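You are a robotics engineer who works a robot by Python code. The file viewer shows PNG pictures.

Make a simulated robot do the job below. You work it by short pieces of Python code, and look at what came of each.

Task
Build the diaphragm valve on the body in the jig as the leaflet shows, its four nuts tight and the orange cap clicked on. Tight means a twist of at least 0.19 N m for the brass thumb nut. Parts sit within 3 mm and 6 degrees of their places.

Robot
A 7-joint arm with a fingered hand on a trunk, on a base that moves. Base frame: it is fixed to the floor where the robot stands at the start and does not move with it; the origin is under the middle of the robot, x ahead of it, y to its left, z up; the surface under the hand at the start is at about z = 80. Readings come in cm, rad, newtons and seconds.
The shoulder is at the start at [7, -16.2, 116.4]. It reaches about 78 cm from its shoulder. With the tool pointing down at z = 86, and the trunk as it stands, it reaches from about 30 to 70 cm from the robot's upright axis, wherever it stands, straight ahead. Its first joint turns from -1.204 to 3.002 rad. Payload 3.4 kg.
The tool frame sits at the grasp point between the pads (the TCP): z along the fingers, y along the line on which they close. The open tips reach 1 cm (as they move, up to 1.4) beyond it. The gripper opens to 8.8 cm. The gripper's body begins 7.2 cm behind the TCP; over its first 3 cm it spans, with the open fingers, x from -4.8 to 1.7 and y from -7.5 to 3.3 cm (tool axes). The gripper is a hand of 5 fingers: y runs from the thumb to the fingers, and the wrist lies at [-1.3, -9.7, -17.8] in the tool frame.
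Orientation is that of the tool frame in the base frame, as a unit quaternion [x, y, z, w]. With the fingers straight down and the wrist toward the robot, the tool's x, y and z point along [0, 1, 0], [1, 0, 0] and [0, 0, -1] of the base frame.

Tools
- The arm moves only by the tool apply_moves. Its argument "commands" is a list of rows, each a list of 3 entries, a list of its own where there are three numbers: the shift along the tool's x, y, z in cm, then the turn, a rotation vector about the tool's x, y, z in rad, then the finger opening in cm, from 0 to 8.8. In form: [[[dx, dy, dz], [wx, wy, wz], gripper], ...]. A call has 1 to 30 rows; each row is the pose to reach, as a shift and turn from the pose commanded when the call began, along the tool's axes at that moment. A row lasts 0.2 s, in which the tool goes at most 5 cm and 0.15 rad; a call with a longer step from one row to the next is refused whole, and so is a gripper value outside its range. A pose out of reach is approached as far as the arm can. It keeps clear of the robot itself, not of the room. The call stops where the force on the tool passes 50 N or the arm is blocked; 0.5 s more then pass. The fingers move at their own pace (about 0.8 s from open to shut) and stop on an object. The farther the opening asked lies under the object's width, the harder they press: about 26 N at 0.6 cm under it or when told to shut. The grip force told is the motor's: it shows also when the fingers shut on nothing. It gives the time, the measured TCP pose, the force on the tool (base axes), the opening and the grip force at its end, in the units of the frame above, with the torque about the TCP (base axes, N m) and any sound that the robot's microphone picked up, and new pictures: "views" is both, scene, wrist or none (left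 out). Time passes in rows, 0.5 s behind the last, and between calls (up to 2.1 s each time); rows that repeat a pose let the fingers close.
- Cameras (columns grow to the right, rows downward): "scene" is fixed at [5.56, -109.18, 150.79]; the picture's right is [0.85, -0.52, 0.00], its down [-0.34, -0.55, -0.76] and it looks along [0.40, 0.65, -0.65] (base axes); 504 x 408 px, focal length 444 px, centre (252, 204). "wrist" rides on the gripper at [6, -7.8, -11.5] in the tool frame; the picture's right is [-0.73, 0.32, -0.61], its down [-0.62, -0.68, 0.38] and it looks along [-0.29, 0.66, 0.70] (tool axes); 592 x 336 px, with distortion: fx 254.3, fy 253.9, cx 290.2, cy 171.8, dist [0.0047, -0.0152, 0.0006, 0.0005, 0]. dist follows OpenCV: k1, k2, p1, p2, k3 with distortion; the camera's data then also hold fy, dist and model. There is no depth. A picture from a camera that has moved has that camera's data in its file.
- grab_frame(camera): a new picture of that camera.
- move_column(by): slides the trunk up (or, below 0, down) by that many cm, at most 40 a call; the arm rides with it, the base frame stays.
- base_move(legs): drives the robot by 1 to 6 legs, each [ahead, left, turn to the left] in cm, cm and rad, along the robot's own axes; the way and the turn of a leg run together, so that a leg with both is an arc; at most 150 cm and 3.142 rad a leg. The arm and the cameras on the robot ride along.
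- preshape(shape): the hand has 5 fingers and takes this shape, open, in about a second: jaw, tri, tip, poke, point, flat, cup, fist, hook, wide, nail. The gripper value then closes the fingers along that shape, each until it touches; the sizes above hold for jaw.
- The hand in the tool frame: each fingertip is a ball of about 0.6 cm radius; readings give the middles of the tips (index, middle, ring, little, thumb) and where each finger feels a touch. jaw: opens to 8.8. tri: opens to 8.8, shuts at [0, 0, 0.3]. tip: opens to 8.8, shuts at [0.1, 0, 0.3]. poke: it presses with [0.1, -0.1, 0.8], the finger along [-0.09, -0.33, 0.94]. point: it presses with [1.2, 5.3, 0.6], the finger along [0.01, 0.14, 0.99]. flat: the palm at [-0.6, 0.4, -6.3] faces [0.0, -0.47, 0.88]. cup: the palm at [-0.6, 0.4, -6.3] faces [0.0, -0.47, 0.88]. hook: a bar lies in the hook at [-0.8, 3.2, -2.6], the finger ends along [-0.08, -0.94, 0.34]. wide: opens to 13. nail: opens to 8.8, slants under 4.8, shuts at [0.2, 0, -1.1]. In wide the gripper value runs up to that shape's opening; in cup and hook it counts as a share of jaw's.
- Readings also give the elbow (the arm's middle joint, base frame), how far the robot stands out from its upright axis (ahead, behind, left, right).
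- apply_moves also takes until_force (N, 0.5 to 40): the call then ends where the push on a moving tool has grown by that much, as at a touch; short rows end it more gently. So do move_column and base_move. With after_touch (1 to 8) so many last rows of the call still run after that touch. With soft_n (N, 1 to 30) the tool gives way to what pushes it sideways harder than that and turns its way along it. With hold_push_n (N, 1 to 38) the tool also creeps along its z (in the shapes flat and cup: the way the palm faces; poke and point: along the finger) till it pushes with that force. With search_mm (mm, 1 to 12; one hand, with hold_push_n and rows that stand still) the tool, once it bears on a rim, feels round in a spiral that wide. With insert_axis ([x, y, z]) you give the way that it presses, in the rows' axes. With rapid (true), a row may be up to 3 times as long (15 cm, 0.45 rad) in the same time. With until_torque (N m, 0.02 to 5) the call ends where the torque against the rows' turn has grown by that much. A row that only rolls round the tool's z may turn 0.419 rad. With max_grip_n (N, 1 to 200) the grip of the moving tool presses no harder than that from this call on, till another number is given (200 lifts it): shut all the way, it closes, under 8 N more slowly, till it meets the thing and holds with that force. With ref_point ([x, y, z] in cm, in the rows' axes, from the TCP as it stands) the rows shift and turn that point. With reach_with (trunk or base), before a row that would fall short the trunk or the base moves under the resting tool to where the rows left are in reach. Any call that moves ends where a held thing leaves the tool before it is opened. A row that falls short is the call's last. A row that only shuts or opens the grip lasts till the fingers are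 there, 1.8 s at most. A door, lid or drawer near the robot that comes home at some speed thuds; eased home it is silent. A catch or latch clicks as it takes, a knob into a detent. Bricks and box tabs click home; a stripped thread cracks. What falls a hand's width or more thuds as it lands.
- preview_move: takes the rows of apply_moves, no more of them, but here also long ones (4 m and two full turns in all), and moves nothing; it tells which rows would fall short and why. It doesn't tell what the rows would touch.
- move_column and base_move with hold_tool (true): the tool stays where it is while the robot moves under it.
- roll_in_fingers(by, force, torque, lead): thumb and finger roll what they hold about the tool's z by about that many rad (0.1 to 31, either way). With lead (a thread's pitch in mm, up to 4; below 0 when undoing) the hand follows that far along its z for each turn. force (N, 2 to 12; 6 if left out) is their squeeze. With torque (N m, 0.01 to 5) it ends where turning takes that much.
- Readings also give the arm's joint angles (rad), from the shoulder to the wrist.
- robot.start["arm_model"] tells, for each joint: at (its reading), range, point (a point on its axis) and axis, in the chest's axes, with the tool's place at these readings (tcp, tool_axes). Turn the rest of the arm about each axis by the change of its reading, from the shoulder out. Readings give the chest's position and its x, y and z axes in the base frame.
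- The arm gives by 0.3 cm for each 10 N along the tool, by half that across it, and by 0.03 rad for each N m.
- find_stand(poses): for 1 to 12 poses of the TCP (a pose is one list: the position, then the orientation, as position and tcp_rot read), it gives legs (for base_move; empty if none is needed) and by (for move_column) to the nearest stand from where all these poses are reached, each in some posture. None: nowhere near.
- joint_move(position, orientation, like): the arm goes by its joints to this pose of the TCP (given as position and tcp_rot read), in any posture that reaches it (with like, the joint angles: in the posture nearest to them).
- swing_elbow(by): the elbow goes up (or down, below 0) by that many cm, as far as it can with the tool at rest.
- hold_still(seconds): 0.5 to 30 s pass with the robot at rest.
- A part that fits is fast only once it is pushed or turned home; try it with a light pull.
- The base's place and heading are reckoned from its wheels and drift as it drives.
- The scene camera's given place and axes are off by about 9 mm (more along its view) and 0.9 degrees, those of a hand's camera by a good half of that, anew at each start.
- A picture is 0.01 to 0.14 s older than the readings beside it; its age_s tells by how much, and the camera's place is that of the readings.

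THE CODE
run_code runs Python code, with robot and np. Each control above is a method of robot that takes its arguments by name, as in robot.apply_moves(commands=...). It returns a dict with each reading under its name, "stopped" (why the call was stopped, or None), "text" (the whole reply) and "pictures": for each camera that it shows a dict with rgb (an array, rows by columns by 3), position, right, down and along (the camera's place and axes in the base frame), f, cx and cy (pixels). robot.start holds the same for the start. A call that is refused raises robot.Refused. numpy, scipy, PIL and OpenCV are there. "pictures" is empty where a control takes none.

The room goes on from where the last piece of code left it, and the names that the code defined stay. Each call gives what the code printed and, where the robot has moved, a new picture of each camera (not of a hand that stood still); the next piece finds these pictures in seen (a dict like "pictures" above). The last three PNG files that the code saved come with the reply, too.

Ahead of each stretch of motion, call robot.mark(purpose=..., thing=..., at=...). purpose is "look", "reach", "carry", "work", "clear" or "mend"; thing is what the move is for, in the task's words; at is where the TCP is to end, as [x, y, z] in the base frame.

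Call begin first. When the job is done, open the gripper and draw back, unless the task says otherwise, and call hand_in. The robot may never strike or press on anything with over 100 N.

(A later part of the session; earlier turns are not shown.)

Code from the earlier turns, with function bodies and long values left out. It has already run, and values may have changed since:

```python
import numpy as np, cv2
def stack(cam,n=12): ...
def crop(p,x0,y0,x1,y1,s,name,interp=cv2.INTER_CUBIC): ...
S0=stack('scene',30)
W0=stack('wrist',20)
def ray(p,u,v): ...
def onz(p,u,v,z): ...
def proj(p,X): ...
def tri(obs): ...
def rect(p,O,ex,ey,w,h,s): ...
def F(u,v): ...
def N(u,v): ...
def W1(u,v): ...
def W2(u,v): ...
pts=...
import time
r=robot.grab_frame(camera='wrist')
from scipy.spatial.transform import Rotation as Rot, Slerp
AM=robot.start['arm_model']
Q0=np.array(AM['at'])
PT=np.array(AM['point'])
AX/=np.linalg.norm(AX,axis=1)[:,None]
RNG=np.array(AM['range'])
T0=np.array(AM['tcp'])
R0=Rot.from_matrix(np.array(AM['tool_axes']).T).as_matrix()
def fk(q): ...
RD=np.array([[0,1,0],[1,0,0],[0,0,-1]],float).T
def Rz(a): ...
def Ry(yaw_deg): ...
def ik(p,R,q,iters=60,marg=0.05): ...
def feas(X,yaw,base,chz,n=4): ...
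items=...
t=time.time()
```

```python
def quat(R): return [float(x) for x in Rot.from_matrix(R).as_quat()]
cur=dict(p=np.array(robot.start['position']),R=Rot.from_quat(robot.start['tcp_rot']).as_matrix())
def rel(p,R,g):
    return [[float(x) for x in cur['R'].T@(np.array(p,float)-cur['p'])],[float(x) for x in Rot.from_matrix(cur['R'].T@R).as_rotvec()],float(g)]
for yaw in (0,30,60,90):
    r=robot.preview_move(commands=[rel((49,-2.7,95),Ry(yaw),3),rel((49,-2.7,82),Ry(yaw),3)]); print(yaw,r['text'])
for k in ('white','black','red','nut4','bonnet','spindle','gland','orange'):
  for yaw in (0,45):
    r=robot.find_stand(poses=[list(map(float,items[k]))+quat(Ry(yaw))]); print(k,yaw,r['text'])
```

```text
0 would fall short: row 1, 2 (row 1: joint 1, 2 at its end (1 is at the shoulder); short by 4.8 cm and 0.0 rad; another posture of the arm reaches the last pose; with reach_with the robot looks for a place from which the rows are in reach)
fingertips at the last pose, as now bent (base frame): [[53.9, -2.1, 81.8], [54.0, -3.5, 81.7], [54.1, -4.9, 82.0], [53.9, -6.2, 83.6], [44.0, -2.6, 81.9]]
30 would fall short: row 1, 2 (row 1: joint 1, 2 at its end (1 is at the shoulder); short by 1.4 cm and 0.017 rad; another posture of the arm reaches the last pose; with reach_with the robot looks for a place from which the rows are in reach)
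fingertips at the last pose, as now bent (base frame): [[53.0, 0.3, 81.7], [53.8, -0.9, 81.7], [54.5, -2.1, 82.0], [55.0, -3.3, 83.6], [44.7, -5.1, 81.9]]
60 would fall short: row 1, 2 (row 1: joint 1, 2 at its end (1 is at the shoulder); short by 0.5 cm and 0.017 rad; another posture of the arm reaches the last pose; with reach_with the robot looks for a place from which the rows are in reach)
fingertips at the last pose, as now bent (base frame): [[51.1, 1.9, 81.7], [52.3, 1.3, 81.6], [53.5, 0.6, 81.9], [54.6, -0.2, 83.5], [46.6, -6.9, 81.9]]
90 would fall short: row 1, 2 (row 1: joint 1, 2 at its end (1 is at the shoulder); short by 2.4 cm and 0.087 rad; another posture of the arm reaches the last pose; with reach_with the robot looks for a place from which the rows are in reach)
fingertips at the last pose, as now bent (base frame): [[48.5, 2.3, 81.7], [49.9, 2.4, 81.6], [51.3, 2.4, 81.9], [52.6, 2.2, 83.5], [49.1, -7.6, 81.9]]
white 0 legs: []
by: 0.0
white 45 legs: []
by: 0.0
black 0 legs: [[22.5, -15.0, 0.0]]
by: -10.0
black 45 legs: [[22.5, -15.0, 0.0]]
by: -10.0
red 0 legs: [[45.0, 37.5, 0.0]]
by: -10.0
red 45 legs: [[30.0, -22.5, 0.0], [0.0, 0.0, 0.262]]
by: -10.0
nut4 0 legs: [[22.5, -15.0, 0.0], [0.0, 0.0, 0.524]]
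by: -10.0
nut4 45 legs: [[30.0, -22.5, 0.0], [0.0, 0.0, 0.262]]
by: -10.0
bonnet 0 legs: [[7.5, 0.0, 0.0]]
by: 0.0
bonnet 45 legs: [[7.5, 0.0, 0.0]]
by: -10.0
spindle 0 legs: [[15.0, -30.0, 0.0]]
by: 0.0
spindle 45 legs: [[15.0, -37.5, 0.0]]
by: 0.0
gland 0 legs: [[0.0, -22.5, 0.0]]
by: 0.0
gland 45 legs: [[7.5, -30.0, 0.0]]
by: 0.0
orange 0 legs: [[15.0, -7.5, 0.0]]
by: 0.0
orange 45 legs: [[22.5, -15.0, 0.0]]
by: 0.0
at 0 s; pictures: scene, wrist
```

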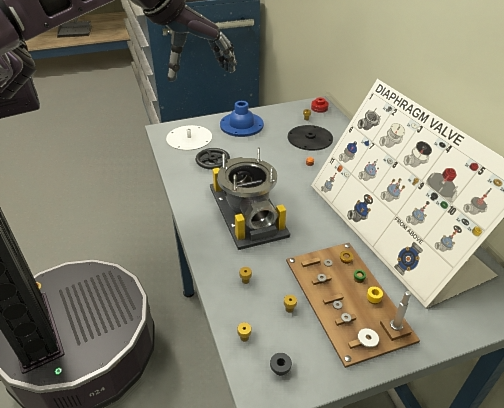

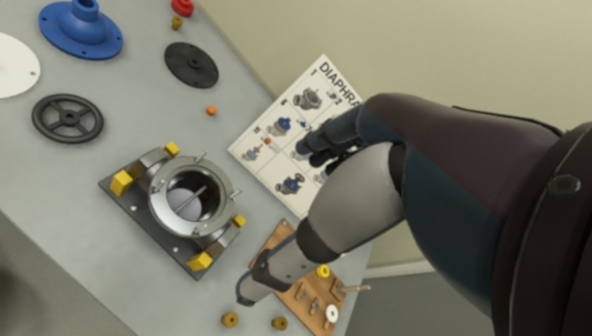

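```python
KX=[np.array([[0,-a[2],a[1]],[a[2],0,-a[0]],[-a[1],a[0],0]]) for a in AX]; KX2=[k@k for k in KX]
def fkb(q):
    n=len(q); R=np.tile(np.eye(3),(n,1,1)); t=np.zeros((n,3)); P=np.zeros((n,7,3));A=np.zeros((n,7,3))
    for i in range(7):
        P[:,i]=R@PT[i]+t; A[:,i]=R@AX[i]
        a=(q[:,i]-Q0[i])[:,None,None]
        Ri=np.eye(3)+np.sin(a)*KX[i]+(1-np.cos(a))*KX2[i]
        t=t+np.einsum('nij,nj->ni',R,PT[i]-Ri@PT[i]); R=R@Ri
    return R@T0+t, R@R0, P, A
def ikb(p,R,q,iters=80,marg=0.03):
    q=q.copy(); mid=RNG.mean(1); half=(RNG[:,1]-RNG[:,0])/2
    for it in range(iters):
        t,Rq,P,A=fkb(q)
        e=np.c_[p-t,20*Rot.from_matrix(R@Rq.transpose(0,2,1)).as_rotvec()]
        J=np.concatenate([np.cross(A,t[:,None]-P).transpose(0,2,1),20*A.transpose(0,2,1)],1)
        dlo=q-RNG[:,0]; dhi=RNG[:,1]-q
        g=0.05*(np.exp(-dlo/0.25)-np.exp(-dhi/0.25))*(4 if it<iters-10 else 0)
        JJ=np.linalg.inv(J@J.transpose(0,2,1)+0.3*np.eye(6))
        dq=np.einsum('nji,njk,nk->ni',J,JJ,e-np.einsum('nij,nj->ni',J,g))+g
        dq*=np.minimum(1,0.3/np.abs(dq).max(1))[:,None]
        q=np.clip(q+dq,RNG[:,0]+marg,RNG[:,1]-marg)
    return q,np.linalg.norm(e,axis=1),P
def sols(X,R,base,chz,n=40,seed=0):
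    bx,by,h=base
    p=Rz(-h)@(np.array(X,float)-[bx,by,chz]); Rr=Rz(-h)@R
    rs=np.random.RandomState(seed)
    q,e,P=ikb(p,Rr,rs.uniform(RNG[:,0],RNG[:,1],(n,7)))
    ok=e<0.1; q=q[ok]; P=P[ok]
    m=np.minimum(q-RNG[:,0],RNG[:,1]-q).min(1) if len(q) else np.zeros(0)
    out=[]
    for i in np.argsort(-m):
        if all(np.abs(q[i]-o[0]).max()>0.6 for o in out): out.append((q[i],m[i],Rz(h)@P[i,3]+[bx,by,chz]))
    return out
for k in ('white','valve','valveHi'):
  for yaw in (-30,0,30,60,90):
    for q,m,el in sols(items[k],Ry(yaw),(0,0,0),116): print(k,yaw,np.round(q,2),round(m,2),np.round(el))
```

```text
white -30 [ 1.7   0.13 -2.34  1.78 -2.17  1.24 -0.7 ] 0.17 [ 38. -18. 118.]
white -30 [ 1.67  0.15 -2.31  1.78  0.96 -1.27  2.42] 0.14 [ 38. -18. 117.]
white 0 [ 1.56  0.4  -2.16  1.9  -2.52  1.13 -1.21] 0.28 [ 36. -26. 114.]
white 0 [ 1.53  0.42 -2.12  1.9   0.61 -1.15  1.89] 0.26 [ 36. -26. 113.]
white 30 [ 1.36  0.62 -1.89  1.87  0.64 -0.84  1.15] 0.57 [ 33. -32. 110.]
white 30 [ 1.22  0.64 -1.7   1.87 -2.5   0.92 -2.13] 0.37 [ 32. -32. 107.]
white 30 [ 0.9   0.62 -1.27  1.87  0.62 -1.11  0.72] 0.31 [ 29. -32. 100.]
white 60 [ 1.16  0.67 -1.56  1.72  1.19 -0.73  0.05] 0.68 [ 31. -33. 106.]
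white 60 [ 1.65  0.52 -2.29  1.72 -1.93  0.26 -2.72] 0.28 [ 35. -29. 116.]
white 60 [ 0.63  0.47 -0.75  1.72 -2.19  1.24  2.86] 0.14 [ 25. -28.  94.]
white 90 [ 1.39  0.56 -1.86  1.46  2.03 -0.7  -0.98] 0.7 [ 34. -30. 110.]
white 90 [ 1.42  0.56 -1.92  1.47 -1.06  0.67  2.14] 0.65 [ 34. -30. 111.]
white 90 [ 1.03  0.56 -1.28  1.47 -1.54  1.05  2.27] 0.37 [ 31. -30. 103.]
valve -30 [-0.7   2.06  0.2   1.93  0.93 -0.77  1.61] 0.45 [ 19. -43. 126.]
valve -30 [ 1.68  1.38 -1.88  1.93 -2.25  1.12 -1.85] 0.3 [ 16. -46. 116.]
valve -30 [ 1.64  1.38 -1.84  1.93  0.89 -1.12  1.28] 0.29 [ 16. -46. 116.]
valve -30 [ 1.98 -0.13  2.24  1.93  2.21  0.75  1.47] 0.27 [ 36. -14. 127.]
valve -30 [ 1.97 -0.14  2.23  1.93 -0.93 -0.75 -1.67] 0.27 [ 36. -14. 127.]
valve -30 [ 1.1   1.38 -1.22  1.93 -2.29  1.21 -1.94] 0.2 [ 15. -46. 113.]
valve -30 [ 1.07  1.38 -1.19  1.93  0.85 -1.22  1.19] 0.2 [ 15. -46. 113.]
valve 0 [ 1.49  1.46 -1.67  1.83  1.22 -0.81  0.51] 0.6 [ 13. -46. 115.]
valve 0 [-0.59  2.01  0.05  1.83 -1.84  0.37 -2.38] 0.55 [ 17. -44. 126.]
valve 0 [-0.61  1.92  0.16  1.83  1.3  -0.47  0.69] 0.54 [ 16. -45. 123.]
valve 0 [ 0.8   1.44 -0.9   1.83  1.19 -0.9   0.46] 0.51 [ 13. -46. 113.]
valve 0 [ 1.62  1.46 -1.81  1.83 -1.92  0.8  -2.62] 0.38 [ 13. -46. 116.]
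valve 0 [ 0.78  1.44 -0.88  1.83 -1.96  0.91 -2.68] 0.32 [ 13. -46. 113.]
valve 0 [2.02 0.06 2.25 1.82 1.99 1.   1.07] 0.31 [ 36. -20. 128.]
valve 0 [ 2.02  0.06  2.26  1.83 -1.15 -1.   -2.08] 0.31 [ 35. -20. 128.]
valve 0 [-0.65  2.38 -0.25  1.83  2.33  0.08  0.02] 0.19 [ 22. -38. 132.]
valve 0 [-0.68  2.47 -0.31  1.83 -1.19 -0.17 -2.68] 0.1 [ 24. -36. 133.]
valve 30 [ 1.57  1.43 -1.75  1.6   1.86 -0.79 -0.49] 0.62 [ 14. -46. 116.]
valve 30 [ 0.84  1.4  -0.9   1.6   1.72 -0.93 -0.45] 0.49 [ 14. -46. 112.]
valve 30 [-0.68  2.06  0.05  1.6  -0.41  0.42  2.09] 0.47 [ 18. -43. 126.]
valve 30 [-0.76  1.88  0.33  1.6   2.26 -0.55 -0.7 ] 0.39 [ 16. -45. 122.]
valve 30 [ 1.61  1.42 -1.8   1.6  -1.27  0.78  2.65] 0.36 [ 14. -46. 116.]
valve 30 [ 2.06  0.26  2.34  1.6  -1.55 -1.12 -2.31] 0.23 [ 34. -26. 128.]
valve 30 [2.06 0.26 2.34 1.6  1.59 1.12 0.84] 0.22 [ 34. -26. 128.]
valve 30 [-0.74  2.37 -0.27  1.6  -2.46 -0.48 -1.9 ] 0.2 [ 24. -38. 130.]
valve 60 [ 1.66  1.28 -1.89  1.3  -0.85  1.08  1.87] 0.33 [ 19. -45. 116.]
valve 60 [ 1.41  1.29 -1.55  1.3   2.17 -1.15 -1.22] 0.27 [ 18. -45. 114.]
valve 60 [-0.91  2.15  0.17  1.3  -0.08  0.89  1.41] 0.24 [ 22. -41. 124.]
valve 60 [-0.93  2.41 -0.23  1.3  -2.62 -0.96 -2.11] 0.15 [ 27. -37. 127.]
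valve 60 [ 0.99  1.25 -0.94  1.3   1.96 -1.28 -1.14] 0.13 [ 18. -44. 111.]
valve 60 [ 2.01  0.38  2.43  1.3  -1.94 -1.3  -2.43] 0.11 [ 33. -29. 126.]
valve 60 [2.01 0.38 2.43 1.3  1.21 1.31 0.71] 0.11 [ 33. -29. 126.]
valve 60 [-1.05  1.98  0.57  1.3   2.65 -0.95 -1.47] 0.1 [ 20. -44. 121.]
valveHi -30 [-0.23  2.16  0.18  1.86  1.51 -0.98  1.13] 0.41 [ 14. -41. 132.]
valveHi -30 [-0.23  2.18  0.15  1.86 -1.62  0.95 -2.01] 0.39 [ 14. -41. 133.]
valveHi -30 [ 2.42 -0.17  2.17  1.86  1.44  0.67  2.01] 0.23 [ 29. -13. 138.]
valveHi -30 [ 2.41 -0.18  2.15  1.86 -1.69 -0.69 -1.14] 0.22 [ 29. -13. 138.]
valveHi -30 [-0.59  1.87  0.81  1.86 -1.83  1.35 -2.08] 0.07 [ 15. -45. 124.]
valveHi 0 [-0.18  2.01  0.18  1.76  1.8  -0.86  0.33] 0.55 [ 12. -44. 129.]
valveHi 0 [ 2.44 -0.    2.17  1.76  1.42  0.96  1.51] 0.4 [ 28. -18. 139.]
valveHi 0 [ 2.44 -0.01  2.16  1.76 -1.71 -0.96 -1.64] 0.4 [ 28. -18. 139.]
valveHi 0 [-0.21  1.95  0.27  1.76 -1.4   0.93 -2.8 ] 0.21 [ 12. -44. 127.]
valveHi 0 [ 2.2   1.41 -1.88  1.76 -1.63  1.25 -2.78] 0.16 [ 14. -46. 120.]
valveHi 0 [ 2.1   1.41 -1.76  1.76  1.49 -1.27  0.36] 0.14 [ 14. -46. 120.]
valveHi 30 [-0.34  1.96  0.34  1.53  2.25 -0.98 -0.53] 0.43 [ 14. -44. 127.]
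valveHi 30 [-0.26  2.17  0.01  1.53 -0.52  0.82  2.37] 0.4 [ 14. -41. 132.]
valveHi 30 [2.48 0.21 2.28 1.53 1.14 1.16 1.25] 0.25 [ 27. -24. 138.]
valveHi 30 [ 2.47  0.2   2.27  1.53 -1.99 -1.17 -1.9 ] 0.24 [ 27. -24. 138.]
valveHi 30 [ 2.18  1.37 -1.9   1.53 -1.23  1.24  2.77] 0.18 [ 15. -46. 120.]
valveHi 30 [ 2.11  1.37 -1.82  1.53  1.9  -1.25 -0.37] 0.16 [ 15. -46. 120.]
valveHi 60 [-0.53  2.22  0.14  1.22 -0.22  1.22  1.71] 0.19 [ 19. -40. 131.]
valveHi 60 [-0.66  2.03  0.58  1.22  2.55 -1.31 -1.21] 0.1 [ 18. -43. 127.]
valveHi 60 [-0.57  2.54 -0.35  1.22 -2.74 -1.25 -1.82] 0.03 [ 23. -34. 135.]
at 0 s; pictures: none, as the robot has not moved
```

```python
SEEDS=np.array([[1.2,0.8,-1.5,1.7,1.2,-0.8,0],[0.3,0.9,-0.6,1.5,1.5,-0.9,0],[-0.3,0.9,0.1,1.5,1.5,-0.9,0.5]])
def margins(X,yaws,base,chz):
    bx,by,h=base
    p=Rz(-h)@(np.array(X,float)-[bx,by,chz])
    Rs=np.repeat(np.array([Rz(-h)@Ry(y) for y in yaws]),len(SEEDS),0)
    q,e,P=ikb(p,Rs,np.tile(SEEDS,(len(yaws),1)),iters=50)
    m=np.minimum(q-RNG[:,0],RNG[:,1]-q).min(1); m=np.minimum(m,1.62-q[:,1]); m[e>0.15]=-1
    return m.reshape(len(yaws),-1).max(1)
yaws=np.arange(-120,150,15)
def report(base,chz,keys=None,th=0.15):
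    print(base,chz)
    for k in (keys or items):
        m=margins(items[k],yaws,base,chz); ok=yaws[m>th]
        print('   ',k,(ok.min(),ok.max(),len(ok)) if len(ok) else None,round(m.max(),2))
t=time.time()
far=['white','black','red','nut4','bonnet','valve','valveHi']
for base,chz in [((15,-2,0.45),110),((16,-6,0.6),110),((14,-8,0.8),110),((18,-10,0.5),110),((22,-16,0.3),110),((26,-20,0.0),110)]:
    report(base,chz,far)
for base,chz in [((5,-22,0),116),((10,-20,0),116),((10,-20,0),122),((8,-22,0.2),116),((12,-18,-0.2),116)]:
    report(base,chz)
print(time.time()-t)
```

```text
(15, -2, 0.45) 110
    white (np.int64(120), np.int64(135), 2) 0.29
    black (np.int64(-30), np.int64(75), 8) 0.45
    red (np.int64(-30), np.int64(15), 4) 0.56
    nut4 (np.int64(-45), np.int64(60), 8) 0.66
    bonnet (np.int64(15), np.int64(120), 8) 0.4
    valve None -0.63
    valveHi None -1.0
(16, -6, 0.6) 110
    white (np.int64(135), np.int64(135), 1) 0.21
    black (np.int64(-30), np.int64(90), 9) 0.31
    red (np.int64(-45), np.int64(45), 7) 0.63
    nut4 (np.int64(-45), np.int64(75), 9) 0.53
    bonnet (np.int64(30), np.int64(135), 8) 0.32
    valve None -0.74
    valveHi None -1.0
(14, -8, 0.8) 110
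    white None 0.14
    black (np.int64(-15), np.int64(75), 7) 0.41
    red (np.int64(-45), np.int64(30), 6) 0.52
    nut4 (np.int64(-30), np.int64(60), 7) 0.44
    bonnet (np.int64(45), np.int64(120), 4) 0.24
    valve None -0.82
    valveHi None -1.0
(18, -10, 0.5) 110
    white (np.int64(-120), np.int64(135), 2) 0.24
    black (np.int64(-15), np.int64(90), 8) 0.43
    red (np.int64(-30), np.int64(45), 6) 0.63
    nut4 (np.int64(-30), np.int64(75), 8) 0.66
    bonnet (np.int64(15), np.int64(135), 9) 0.5
    valve None -0.71
    valveHi None -1.0
(22, -16, 0.3) 110
    white (np.int64(105), np.int64(135), 3) 0.37
    black (np.int64(-30), np.int64(105), 10) 0.64
    red (np.int64(-30), np.int64(45), 6) 0.6
    nut4 (np.int64(-30), np.int64(75), 8) 0.64
    bonnet (np.int64(-30), np.int64(135), 12) 0.6
    valve None -0.51
    valveHi None -0.74
(26, -20, 0.0) 110
    white (np.int64(60), np.int64(135), 6) 0.47
    black (np.int64(-30), np.int64(105), 10) 0.65
    red (np.int64(15), np.int64(30), 2) 0.2
    nut4 (np.int64(-15), np.int64(75), 7) 0.46
    bonnet (np.int64(15), np.int64(135), 9) 0.55
    valve None -1.0
    valveHi None -0.26
(5, -22, 0) 116
    white (np.int64(15), np.int64(120), 8) 0.47
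    valve (np.int64(15), np.int64(120), 8) 0.46
    valveHi (np.int64(0), np.int64(90), 7) 0.3
    black None -1.0
    red None -1.0
    nut4 None -1.0
    bonnet None 0.11
    spindle (np.int64(-90), np.int64(0), 7) 0.47
    w1 (np.int64(-60), np.int64(60), 9) 0.46
    w4 (np.int64(-75), np.int64(45), 9) 0.39
    gland (np.int64(-60), np.int64(30), 7) 0.4
    orange (np.int64(-30), np.int64(30), 5) 0.68
    wheel (np.int64(0), np.int64(135), 10) 0.7
(10, -20, 0) 116
    white (np.int64(15), np.int64(135), 9) 0.56
    valve (np.int64(45), np.int64(120), 6) 0.35
    valveHi (np.int64(45), np.int64(75), 3) 0.21
    black None -1.0
    red None -1.0
    nut4 None -1.0
    bonnet (np.int64(0), np.int64(90), 7) 0.37
    spindle (np.int64(-90), np.int64(0), 7) 0.38
    w1 (np.int64(-60), np.int64(75), 10) 0.36
    w4 (np.int64(-90), np.int64(45), 10) 0.5
    gland (np.int64(-75), np.int64(15), 7) 0.37
    orange (np.int64(-45), np.int64(60), 8) 0.73
    wheel (np.int64(30), np.int64(135), 8) 0.68
(10, -20, 0) 122
    white (np.int64(30), np.int64(135), 8) 0.55
    valve (np.int64(45), np.int64(135), 7) 0.39
    valveHi (np.int64(45), np.int64(90), 4) 0.28
    black None -1.0
    red None -1.0
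    nut4 None -1.0
    bonnet (np.int64(0), np.int64(75), 6) 0.33
    spindle (np.int64(-105), np.int64(0), 8) 0.48
    w1 (np.int64(-60), np.int64(60), 9) 0.52
    w4 (np.int64(-105), np.int64(30), 10) 0.53
    gland (np.int64(-90), np.int64(30), 9) 0.44
    orange (np.int64(-45), np.int64(60), 8) 0.83
    wheel (np.int64(30), np.int64(135), 8) 0.74
(8, -22, 0.2) 116
    white (np.int64(15), np.int64(135), 9) 0.68
    valve (np.int64(60), np.int64(120), 4) 0.21
    valveHi None 0.09
    black None -1.0
    red None -1.0
    nut4 None -1.0
    bonnet (np.int64(-15), np.int64(90), 8) 0.58
    spindle (np.int64(-60), np.int64(15), 6) 0.37
    w1 (np.int64(-45), np.int64(75), 9) 0.53
    w4 (np.int64(-75), np.int64(45), 9) 0.48
    gland (np.int64(-60), np.int64(15), 6) 0.32
    orange (np.int64(-45), np.int64(75), 9) 0.75
    wheel (np.int64(30), np.int64(135), 8) 0.65
(12, -18, -0.2) 116
    white (np.int64(30), np.int64(135), 8) 0.42
    valve (np.int64(45), np.int64(120), 6) 0.43
    valveHi (np.int64(30), np.int64(90), 5) 0.3
    black None -1.0
    red None -1.0
    nut4 None -1.0
    bonnet (np.int64(30), np.int64(60), 3) 0.18
    spindle (np.int64(-90), np.int64(0), 7) 0.51
    w1 (np.int64(-60), np.int64(60), 9) 0.48
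    w4 (np.int64(-90), np.int64(30), 9) 0.44
    gland (np.int64(-75), np.int64(30), 8) 0.46
    orange (np.int64(-45), np.int64(60), 8) 0.7
    wheel (np.int64(30), np.int64(135), 8) 0.66
2.960530996322632
at 0 s; pictures: none, as the robot has not moved
```

```python
items['wp1']=(42,-47,104); items['valve98']=(47.8,-38.5,98)
for base,chz in [((0,-16,0),116),((0,-22,0),116),((-3,-22,0),116),((0,-22,0),122),((0,-22,-0.2),116),((-3,-22,-0.2),116)]:
    report(base,chz,['white','wp1','valve','valve98','valveHi','spindle','w1','w4','gland','wheel'])
```

```text
(0, -16, 0) 116
    white (np.int64(-15), np.int64(120), 10) 0.61
    wp1 (np.int64(60), np.int64(60), 1) 0.16
    valve (np.int64(-15), np.int64(90), 8) 0.43
    valve98 (np.int64(-15), np.int64(90), 8) 0.42
    valveHi (np.int64(0), np.int64(60), 5) 0.28
    spindle None -1.0
    w1 (np.int64(-90), np.int64(30), 9) 0.56
    w4 (np.int64(-105), np.int64(0), 8) 0.52
    gland (np.int64(-90), np.int64(30), 9) 0.54
    wheel (np.int64(-15), np.int64(120), 10) 0.71
(0, -22, 0) 116
    white (np.int64(0), np.int64(105), 8) 0.42
    wp1 (np.int64(15), np.int64(75), 5) 0.23
    valve (np.int64(-15), np.int64(105), 9) 0.53
    valve98 (np.int64(-15), np.int64(105), 9) 0.49
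    valveHi (np.int64(-15), np.int64(75), 7) 0.34
    spindle (np.int64(-75), np.int64(-30), 4) 0.56
    w1 (np.int64(-75), np.int64(45), 9) 0.56
    w4 (np.int64(-90), np.int64(30), 9) 0.46
    gland (np.int64(-75), np.int64(45), 9) 0.48
    wheel (np.int64(-15), np.int64(120), 10) 0.7
(-3, -22, 0) 116
    white (np.int64(0), np.int64(90), 7) 0.37
    wp1 (np.int64(0), np.int64(75), 6) 0.27
    valve (np.int64(-30), np.int64(105), 10) 0.58
    valve98 (np.int64(-30), np.int64(90), 9) 0.51
    valveHi (np.int64(-30), np.int64(75), 8) 0.36
    spindle None -1.0
    w1 (np.int64(-75), np.int64(45), 9) 0.6
    w4 (np.int64(-90), np.int64(15), 8) 0.54
    gland (np.int64(-75), np.int64(45), 9) 0.53
    wheel (np.int64(-30), np.int64(105), 10) 0.71
(0, -22, 0) 122
    white (np.int64(0), np.int64(90), 7) 0.38
    wp1 (np.int64(0), np.int64(90), 7) 0.27
    valve (np.int64(-15), np.int64(120), 10) 0.57
    valve98 (np.int64(-15), np.int64(105), 9) 0.54
    valveHi (np.int64(-30), np.int64(90), 9) 0.41
    spindle (np.int64(-60), np.int64(-45), 2) 0.33
    w1 (np.int64(-90), np.int64(45), 10) 0.68
    w4 (np.int64(-105), np.int64(15), 9) 0.62
    gland (np.int64(-105), np.int64(45), 11) 0.56
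    wheel (np.int64(0), np.int64(120), 9) 0.76
(0, -22, -0.2) 116
    white None 0.15
    wp1 (np.int64(-30), np.int64(75), 8) 0.4
    valve (np.int64(-60), np.int64(105), 12) 0.59
    valve98 (np.int64(-60), np.int64(90), 11) 0.54
    valveHi (np.int64(-45), np.int64(75), 9) 0.43
    spindle (np.int64(-45), np.int64(-45), 1) 0.17
    w1 (np.int64(-75), np.int64(45), 9) 0.72
    w4 (np.int64(-90), np.int64(15), 8) 0.61
    gland (np.int64(-75), np.int64(45), 9) 0.35
    wheel (np.int64(-15), np.int64(105), 9) 0.54
(-3, -22, -0.2) 116
    white None 0.08
    wp1 (np.int64(-45), np.int64(75), 9) 0.42
    valve (np.int64(-60), np.int64(90), 11) 0.59
    valve98 (np.int64(-60), np.int64(90), 11) 0.54
    valveHi (np.int64(-45), np.int64(75), 9) 0.44
    spindle None -1.0
    w1 (np.int64(-75), np.int64(30), 8) 0.78
    w4 (np.int64(-90), np.int64(15), 8) 0.69
    gland (np.int64(-75), np.int64(45), 9) 0.38
    wheel (np.int64(-15), np.int64(90), 8) 0.49
at 0 s; pictures: none, as the robot has not moved
```

```python
LOG=[]; V={'W0':W0}; VS={'S0':S0}
def upd(r,show=True):
    cur['p']=np.array(r['position'],float); cur['R']=Rot.from_quat(r['tcp_rot']).as_matrix(); cur['r']=r
    LOG.append({k:v for k,v in r.items() if k!='pictures'})
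    if show:
        Rr=cur['R']@RD.T; rv=Rot.from_matrix(Rr).as_euler('ZYX',degrees=True)
        print('t',r['time'],'p',r['position'],'ypr',np.round(rv,2),'F',r['wrist_force'],'M',r['moment'],'g',r['grip_width'],r['grasp_force'],'stop',r['stopped'])
        known={'stopped','text','time','position','tcp_rot','wrist_force','moment','grip_width','grasp_force','shape','fingertips','joint angles','elbow','trunk travel left (down, up)','robot x, y, heading','stands out','chest position','chest axes','pictures'}
        for k in r:
            if k not in known: print('   ',k,':',r[k])
    return r
def info():
    r=cur['r']
    for k in ('shape','fingertips','joint angles','elbow','robot x, y, heading','chest position'): print('   ',k,r[k])
def snap(name,n=10):
    p=stack('wrist',n); p['tcp']=cur['p'].copy(); p['R']=cur['R'].copy(); p['stand']=cur.get('stand',0); p['tips']=np.array(cur['r']['fingertips']); V[name]=p; return p
W0['tcp']=cur['p'].copy(); W0['R']=cur['R'].copy(); W0['stand']=0
robot.mark(purpose='reach',thing='white diaphragm',at=[49,-2.7,82])
r=upd(robot.base_move(legs=[[0,-20,0]])); cur['stand']=1; info()
r=upd(robot.preshape(shape='tri')); info()
print(r['text'])
p=snap('W1',16); crop(p,0,0,592,336,3,'a.png')
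VS['S1']=stack('scene',10)
```

```text
t 1.6 p [35.86, -61.89, 118.25] ypr [ 0.08 -0.    0.32] F [-1.3, 0.5, -0.6] M [0.05, 0.01, -0.01] g 8.79 0.1 stop None
    shape jaw
    fingertips [[0.45, 4.97, 0.21], [-1.01, 5.0, 0.29], [-2.2, 4.96, -0.03], [-3.58, 4.85, -1.6], [0.0, -4.98, 0.04]]
    joint angles [0.62, 2.084, -0.295, 1.902, 1.995, -1.134, 0.164]
    elbow [0.92, -63.51, 129.58]
    robot x, y, heading [0.26, -19.9, 0.003]
    chest position [-0.07, -20.91, 116.39]
t 2.5 p [35.82, -61.59, 118.45] ypr [0.   0.08 0.08] F [-0.6, 0.4, -0.1] M [-0.01, -0.02, 0.01] g 8.6 0.0 stop None
    shape tri
    fingertips [[0.74, 4.95, 0.24], [-0.66, 5.02, 0.36], [-2.16, -0.65, -4.19], [-3.13, -0.78, -4.73], [0.0, -4.98, 0.04]]
    joint angles [0.623, 2.08, -0.302, 1.895, 1.995, -1.136, 0.155]
    elbow [0.8, -63.93, 129.8]
    robot x, y, heading [0.26, -19.94, 0.003]
    chest position [0.02, -20.42, 116.34]
time: 2.5
position: [35.82, -61.59, 118.45]
tcp_rot: [0.707, 0.707, 0.0, -0.001]
wrist_force: [-0.6, 0.4, -0.1]
moment: [-0.01, -0.02, 0.01]
grip_width: 8.6
grasp_force: 0.0
shape: tri
fingertips: [[0.74, 4.95, 0.24], [-0.66, 5.02, 0.36], [-2.16, -0.65, -4.19], [-3.13, -0.78, -4.73], [0.0, -4.98, 0.04]]
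joint angles: [0.623, 2.08, -0.302, 1.895, 1.995, -1.136, 0.155]
elbow: [0.8, -63.93, 129.8]
trunk travel left (down, up): [-65.0, 29.0]
robot x, y, heading: [0.26, -19.94, 0.003]
stands out: [42.3, 26.1, 26.1, 50.8]
chest position: [0.02, -20.42, 116.34]
chest axes: [[1.0, 0.0003, 0.0003], [-0.0003, 1.0, 0.0023], [-0.0003, -0.0023, 1.0]]
at 3 s; pictures: scene, wrist, a.png
```

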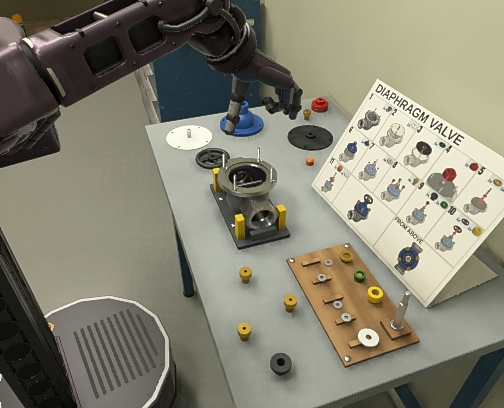

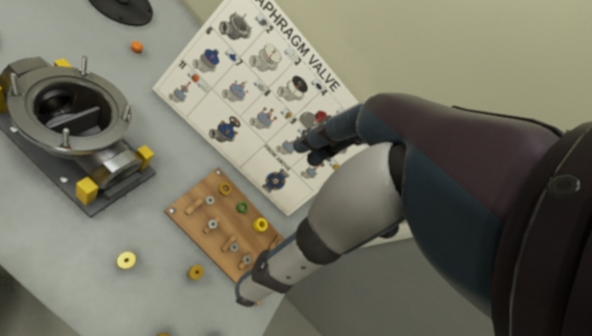

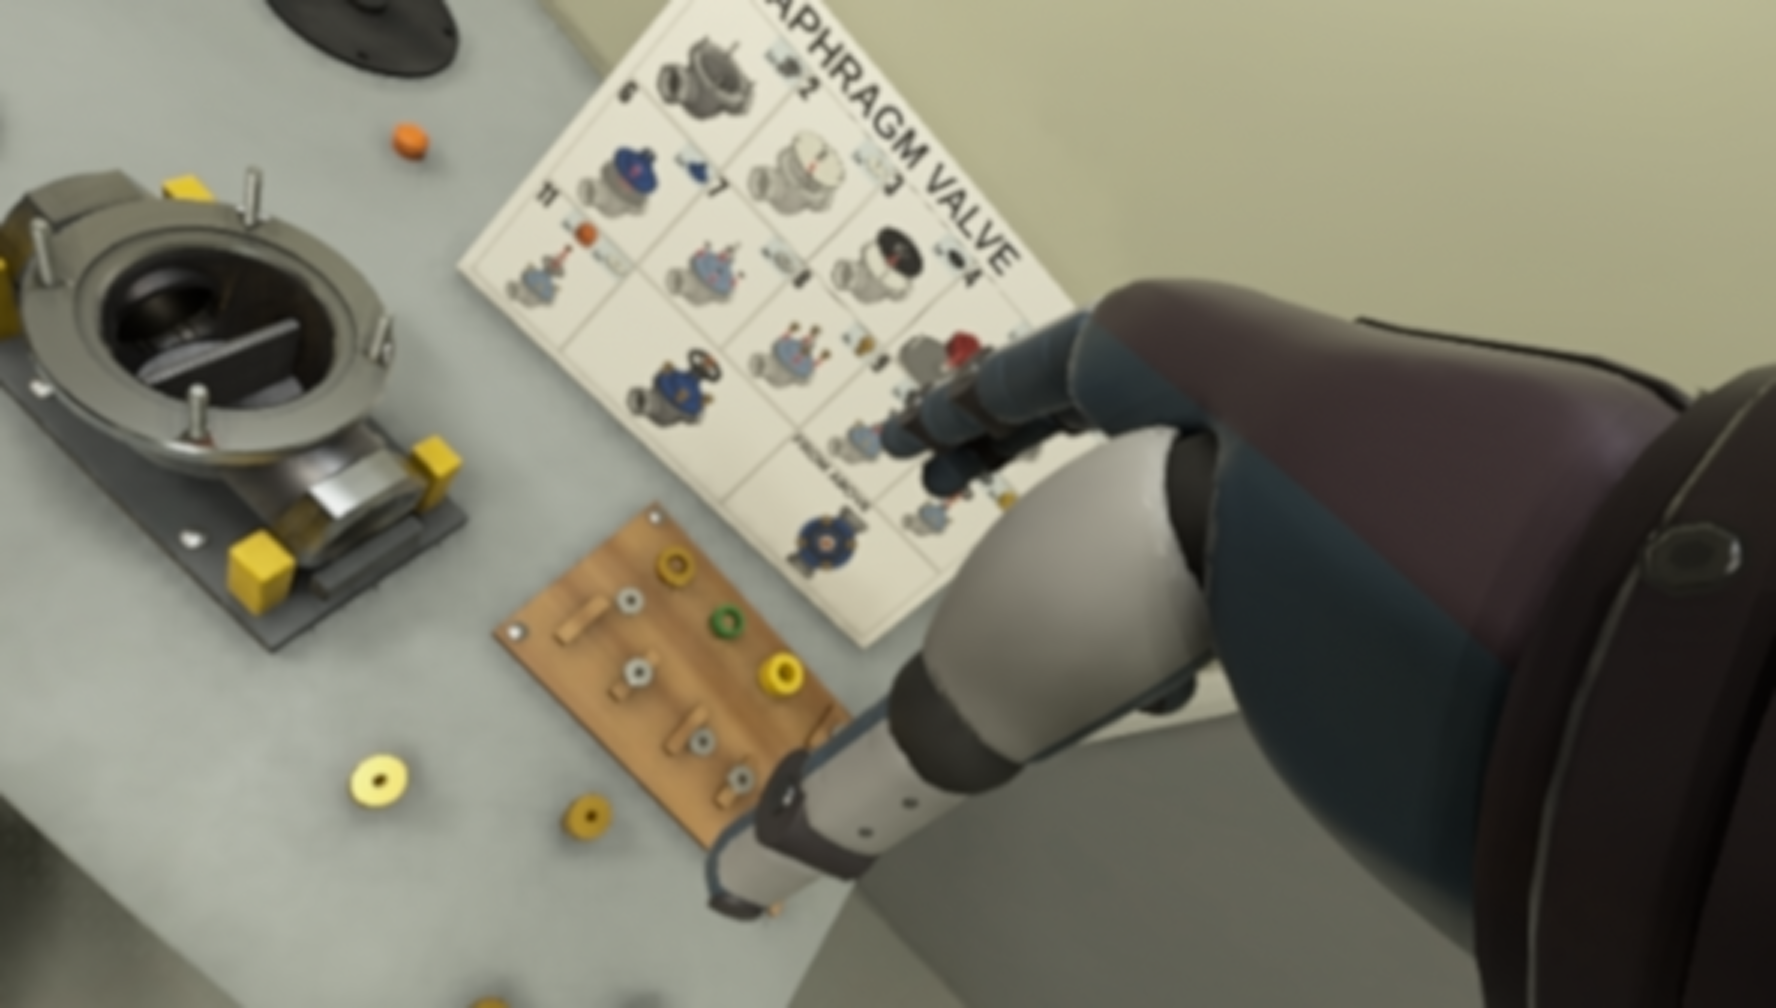

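```python
def basepose():
    r=cur['r']; c=r['chest position']; ax=np.array(r['chest axes'])
    return (c[0],c[1],float(np.arctan2(ax[0][1],ax[0][0]))),c[2]
b,chz=basepose()
X=(44,-46,103)
for yaw in (0,15,30):
  for q,m,el in sols(X,Ry(yaw),b,chz): print(yaw,np.round(q,2),round(m,2),np.round(el))
```

```text
0 [-0.4   2.05  0.33  2.26  1.23 -0.84  1.15] 0.25 [ 15. -63. 129.]
0 [ 2.06  1.35 -1.95  2.26 -1.95  1.2  -2.15] 0.22 [ 16. -66. 120.]
0 [ 1.98  1.36 -1.85  2.26  1.19 -1.22  0.98] 0.2 [ 16. -66. 119.]
0 [ 2.47 -0.29  2.42  2.26  1.92  0.83  1.14] 0.11 [ 27. -29. 139.]
0 [ 2.47 -0.29  2.42  2.26 -1.23 -0.83 -2.  ] 0.11 [ 28. -29. 139.]
15 [-0.39  1.95  0.34  2.2   1.42 -0.76  0.69] 0.32 [ 14. -65. 127.]
15 [-0.34  2.01  0.25  2.2  -1.71  0.69 -2.44] 0.32 [ 14. -64. 129.]
15 [ 1.98  1.4  -1.85  2.2  -1.79  1.08 -2.53] 0.32 [ 15. -66. 119.]
15 [ 1.83  1.41 -1.68  2.2   1.34 -1.11  0.6 ] 0.3 [ 15. -66. 118.]
15 [ 2.45 -0.21  2.39  2.2  -1.38 -0.96 -2.15] 0.17 [ 28. -32. 139.]
15 [ 2.46 -0.2   2.39  2.2   1.76  0.95  0.99] 0.17 [ 28. -32. 139.]
30 [-0.41  1.91  0.37  2.11  1.7  -0.71  0.18] 0.41 [ 14. -65. 126.]
30 [ 1.79  1.42 -1.65  2.11  1.55 -1.03  0.2 ] 0.38 [ 15. -66. 118.]
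30 [ 2.45 -0.12  2.39  2.11 -1.55 -1.05 -2.27] 0.17 [ 28. -34. 139.]
30 [ 2.45 -0.12  2.39  2.11  1.59  1.05  0.87] 0.17 [ 28. -34. 139.]
30 [-0.31  2.45 -0.14  2.11 -0.25  0.19  2.34] 0.11 [ 17. -56. 138.]
30 [ 1.85  1.42 -1.71  2.11 -1.59  1.02 -2.94] 0.06 [ 14. -66. 118.]
30 [ 1.24  1.4  -1.04  2.11 -1.63  1.14 -2.95] 0.06 [ 15. -66. 115.]
at 3 s; pictures: none, as the robot has not moved
```

```python
X=(45,-46,102); R=Ry(20)
like=np.array([1.7,1.35,-1.65,2.1,1.4,-1.05,0.45])
q,e,P=ikb(Rz(-b[2])@(np.array(X)-[b[0],b[1],chz]),Rz(-b[2])@R,like[None]); print(q.round(2),e)
qa=np.array(cur['r']['joint angles']); s=np.linspace(0,1,8)[:,None]
print(np.round(fkb(qa*(1-s)+q*s)[0]+[b[0],b[1],chz],1))
r=upd(robot.joint_move(position=list(map(float,X)),orientation=quat(R),like=[float(x) for x in q[0]])); info()
p=snap('W2',16); crop(p,0,0,400,336,4,'a.png')
```

```text
[[ 1.79  1.39 -1.69  2.14  1.38 -1.04  0.47]] [3.32099192e-14]
[[ 36.  -61.2 118.5]
 [ 36.2 -61.9 114.5]
 [ 37.2 -61.  110.7]
 [ 38.8 -58.8 107.5]
 [ 40.6 -55.8 105.1]
 [ 42.3 -52.4 103.4]
 [ 43.8 -49.  102.4]
 [ 45.  -46.  102. ]]
t 5.5 p [44.91, -46.08, 102.13] ypr [19.95 -0.12  0.23] F [-1.2, 0.0, 0.1] M [0.01, -0.02, -0.05] g 8.6 0.1 stop None
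    shape tri
    fingertips [[0.74, 4.95, 0.24], [-0.66, 5.02, 0.36], [-2.13, -0.59, -4.68], [-3.14, -0.75, -5.25], [0.0, -4.98, 0.04]]
    joint angles [1.292, 1.368, -1.133, 2.143, 1.34, -1.15, 0.454]
    elbow [15.5, -66.37, 115.36]
    robot x, y, heading [0.26, -19.94, 0.003]
    chest position [0.08, -20.47, 116.45]
at 6 s; pictures: scene, wrist, a.png
```

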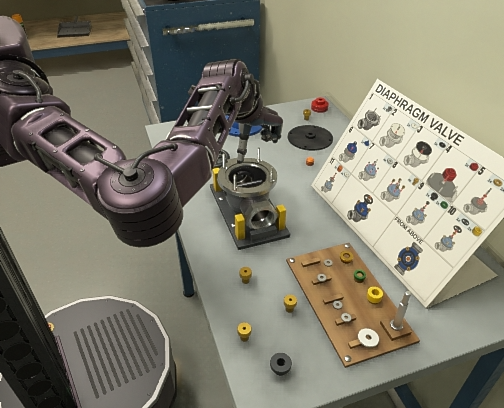

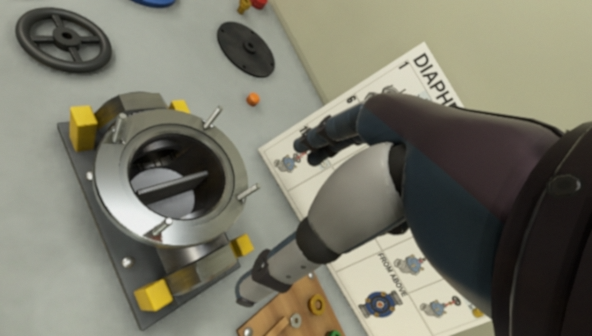

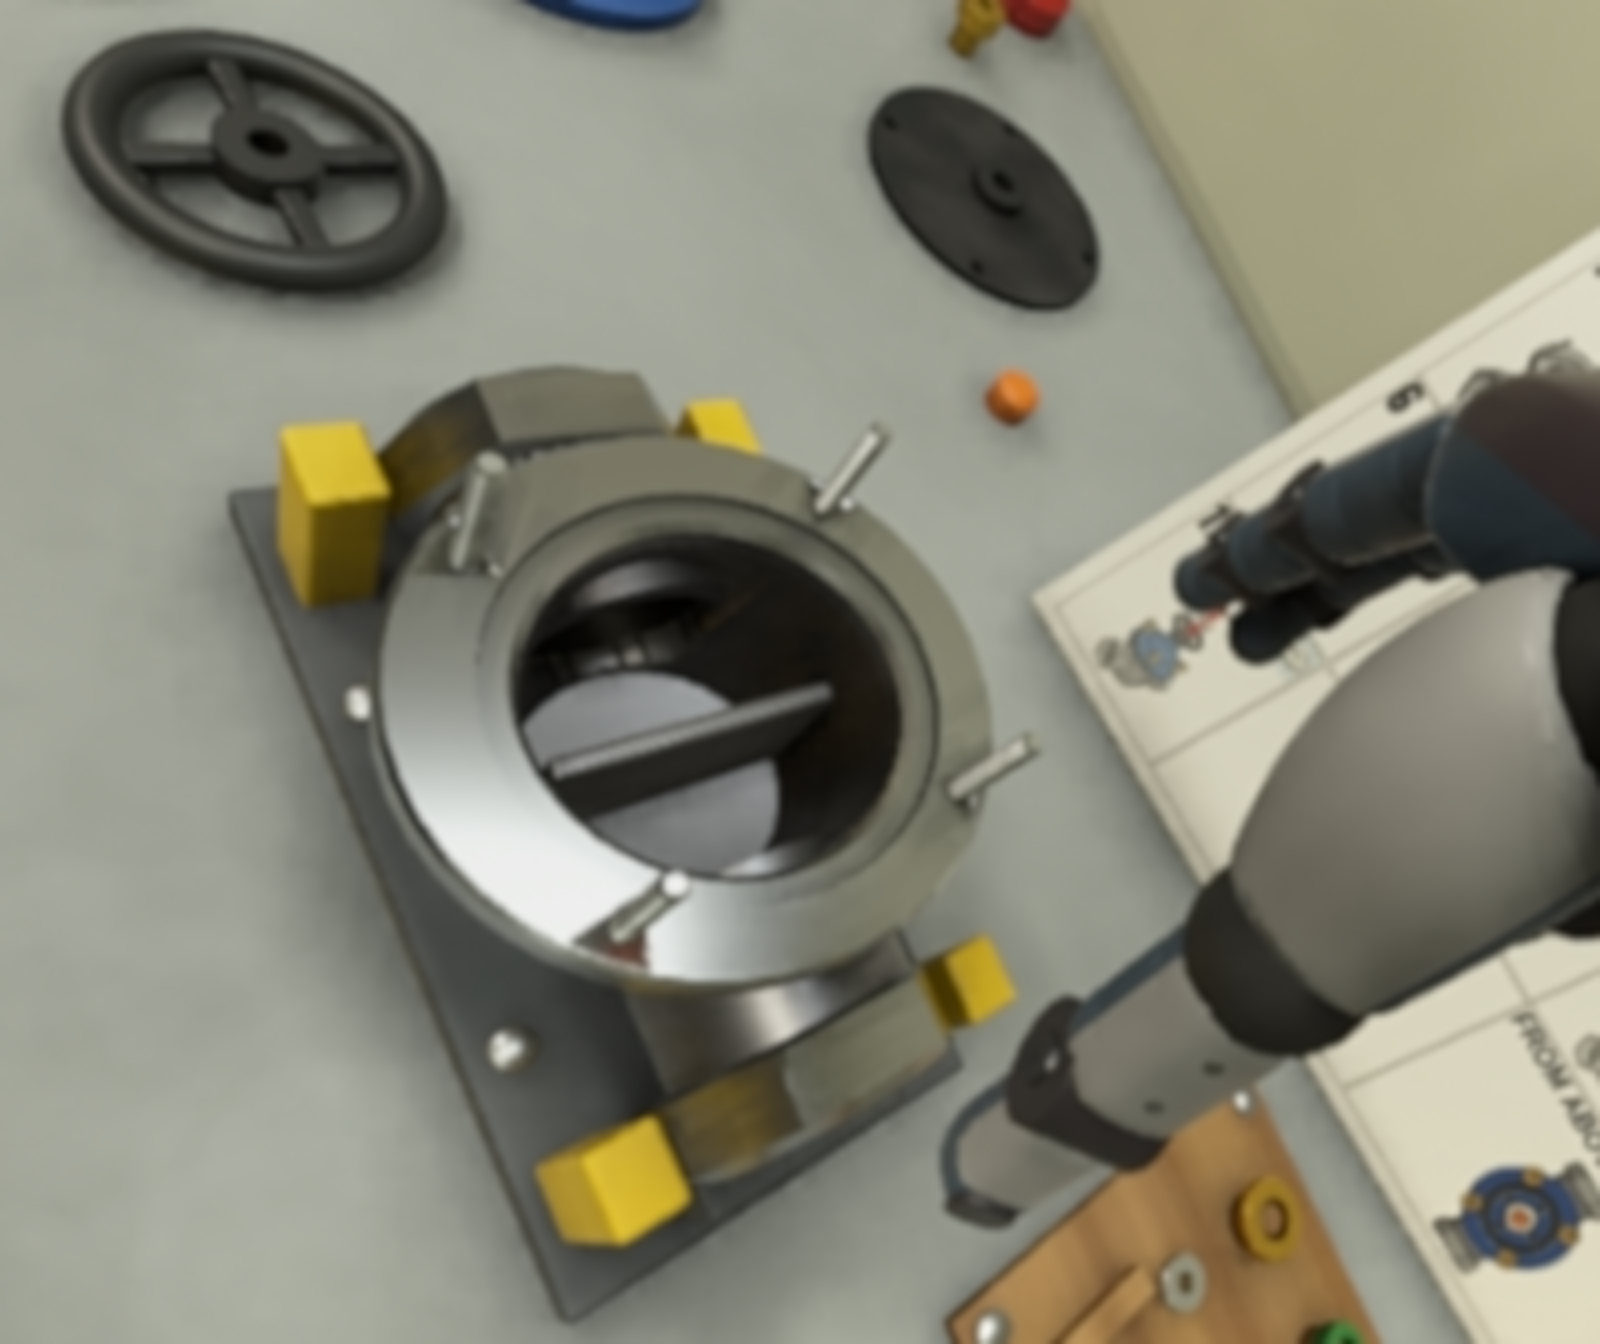

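```python
cur['g']=8.6
def plan(wps,v=3.5,w=0.12,rnd=3.0,ease=True):
    # wps: list of (p,R,g); rounded corners, eased ends
    Ps=[cur['p']]+[np.array(x[0],float) for x in wps]; Rs=[cur['R']]+[x[1] for x in wps]; Gs=[cur['g']]+[x[2] for x in wps]
    vs=[v]*len(wps) if np.isscalar(v) else v
    pts=[];rots=[];gs=[];ts=[];t0=0
    for i in range(len(wps)):
        d=np.linalg.norm(Ps[i+1]-Ps[i]); rv=Rot.from_matrix(Rs[i].T@Rs[i+1]).as_rotvec()
        T=max(d/vs[i],np.linalg.norm(rv)/w,0.3); n=max(int(T*20),2)
        for s in np.arange(n)/n:
            pts.append(Ps[i]+s*(Ps[i+1]-Ps[i])); rots.append(Rot.from_matrix(Rs[i]@Rot.from_rotvec(rv*s).as_matrix()).as_quat()); gs.append(Gs[i]+s*(Gs[i+1]-Gs[i]))
    pts.append(Ps[-1]); rots.append(Rot.from_matrix(Rs[-1]).as_quat()); gs.append(Gs[-1])
    rots=np.array(rots)
    for i in range(1,len(rots)):
        if rots[i]@rots[i-1]<0: rots[i]*=-1
    D=np.c_[pts,rots,gs]; k=int(20*rnd*0.6) if ease else 1
    if k>1:
        D=np.r_[np.tile(D[0],(k-1,1)),D,np.tile(D[-1],(k-1,1))]
        D=np.stack([np.convolve(D[:,j],np.ones(k)/k,'valid') for j in range(8)],1)
    n=int(np.ceil((len(D)-1)/20)); idx=np.round(np.linspace(0,len(D)-1,n+1)[1:]).astype(int)
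    return [rel(D[i,:3],Rot.from_quat(D[i,3:7]).as_matrix(),np.clip(D[i,7],0,8.8)) for i in idx]
def go(wps,v=3.5,w=0.12,rnd=3.0,hold=0,check=True,ease=True,show=True,**kw):
    rows=plan(wps,v,w,rnd,ease); rows+= [rows[-1]]*hold
    assert len(rows)<=30,len(rows)
    if check:
        t=robot.preview_move(commands=rows)['text']
        if 'fall short' in t and 'reach_with' not in kw: raise RuntimeError(t)
    r=upd(robot.apply_moves(commands=rows,**kw),show); cur['g']=wps[-1][2]; return r
for a in [F(162,262),F(296,237),F(335,307),F(195,333)]: print(onz(S0,*a,80.2))
print(robot.preview_move(commands=plan([((46.5,-34,101.5),Ry(45),8.6)]))['text'])
r=go([((46.5,-34,101.5),Ry(45),8.6)]); info()
p=snap('W3',16); crop(p,0,0,400,336,4,'a.png')
```

```text
[45.9528921   2.67737368 80.2       ]
[54.16399502  1.06375209 80.2       ]
[52.56236939 -7.2993032  80.2       ]
[44.39525865 -5.54047483 80.2       ]
every row is in reach
fingertips at the last pose, as now bent (base frame): [[49.5, -30.0, 101.1], [50.6, -30.9, 101.0], [47.6, -35.8, 106.0], [48.3, -36.6, 106.5], [43.0, -37.5, 101.2]]
t 7.1 p [46.66, -33.9, 101.31] ypr [44.82  0.12 -0.3 ] F [0.5, 0.1, 0.2] M [-0.03, 0.02, 0.0] g 7.92 0.1 stop None
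    joints allow a turn about the tool's z of : [2.443, -1.571]
    shape tri
    fingertips [[0.74, 4.75, 0.19], [-0.71, 4.9, 0.24], [-2.13, -0.59, -4.68], [-3.14, -0.75, -5.25], [-0.07, -4.92, 0.11]]
    joint angles [1.309, 1.026, -1.143, 2.08, 1.391, -1.19, 0.248]
    elbow [24.91, -61.47, 113.0]
    robot x, y, heading [0.26, -19.94, 0.003]
    chest position [0.06, -20.37, 116.7]
at 8 s; pictures: scene, wrist, a.png
```

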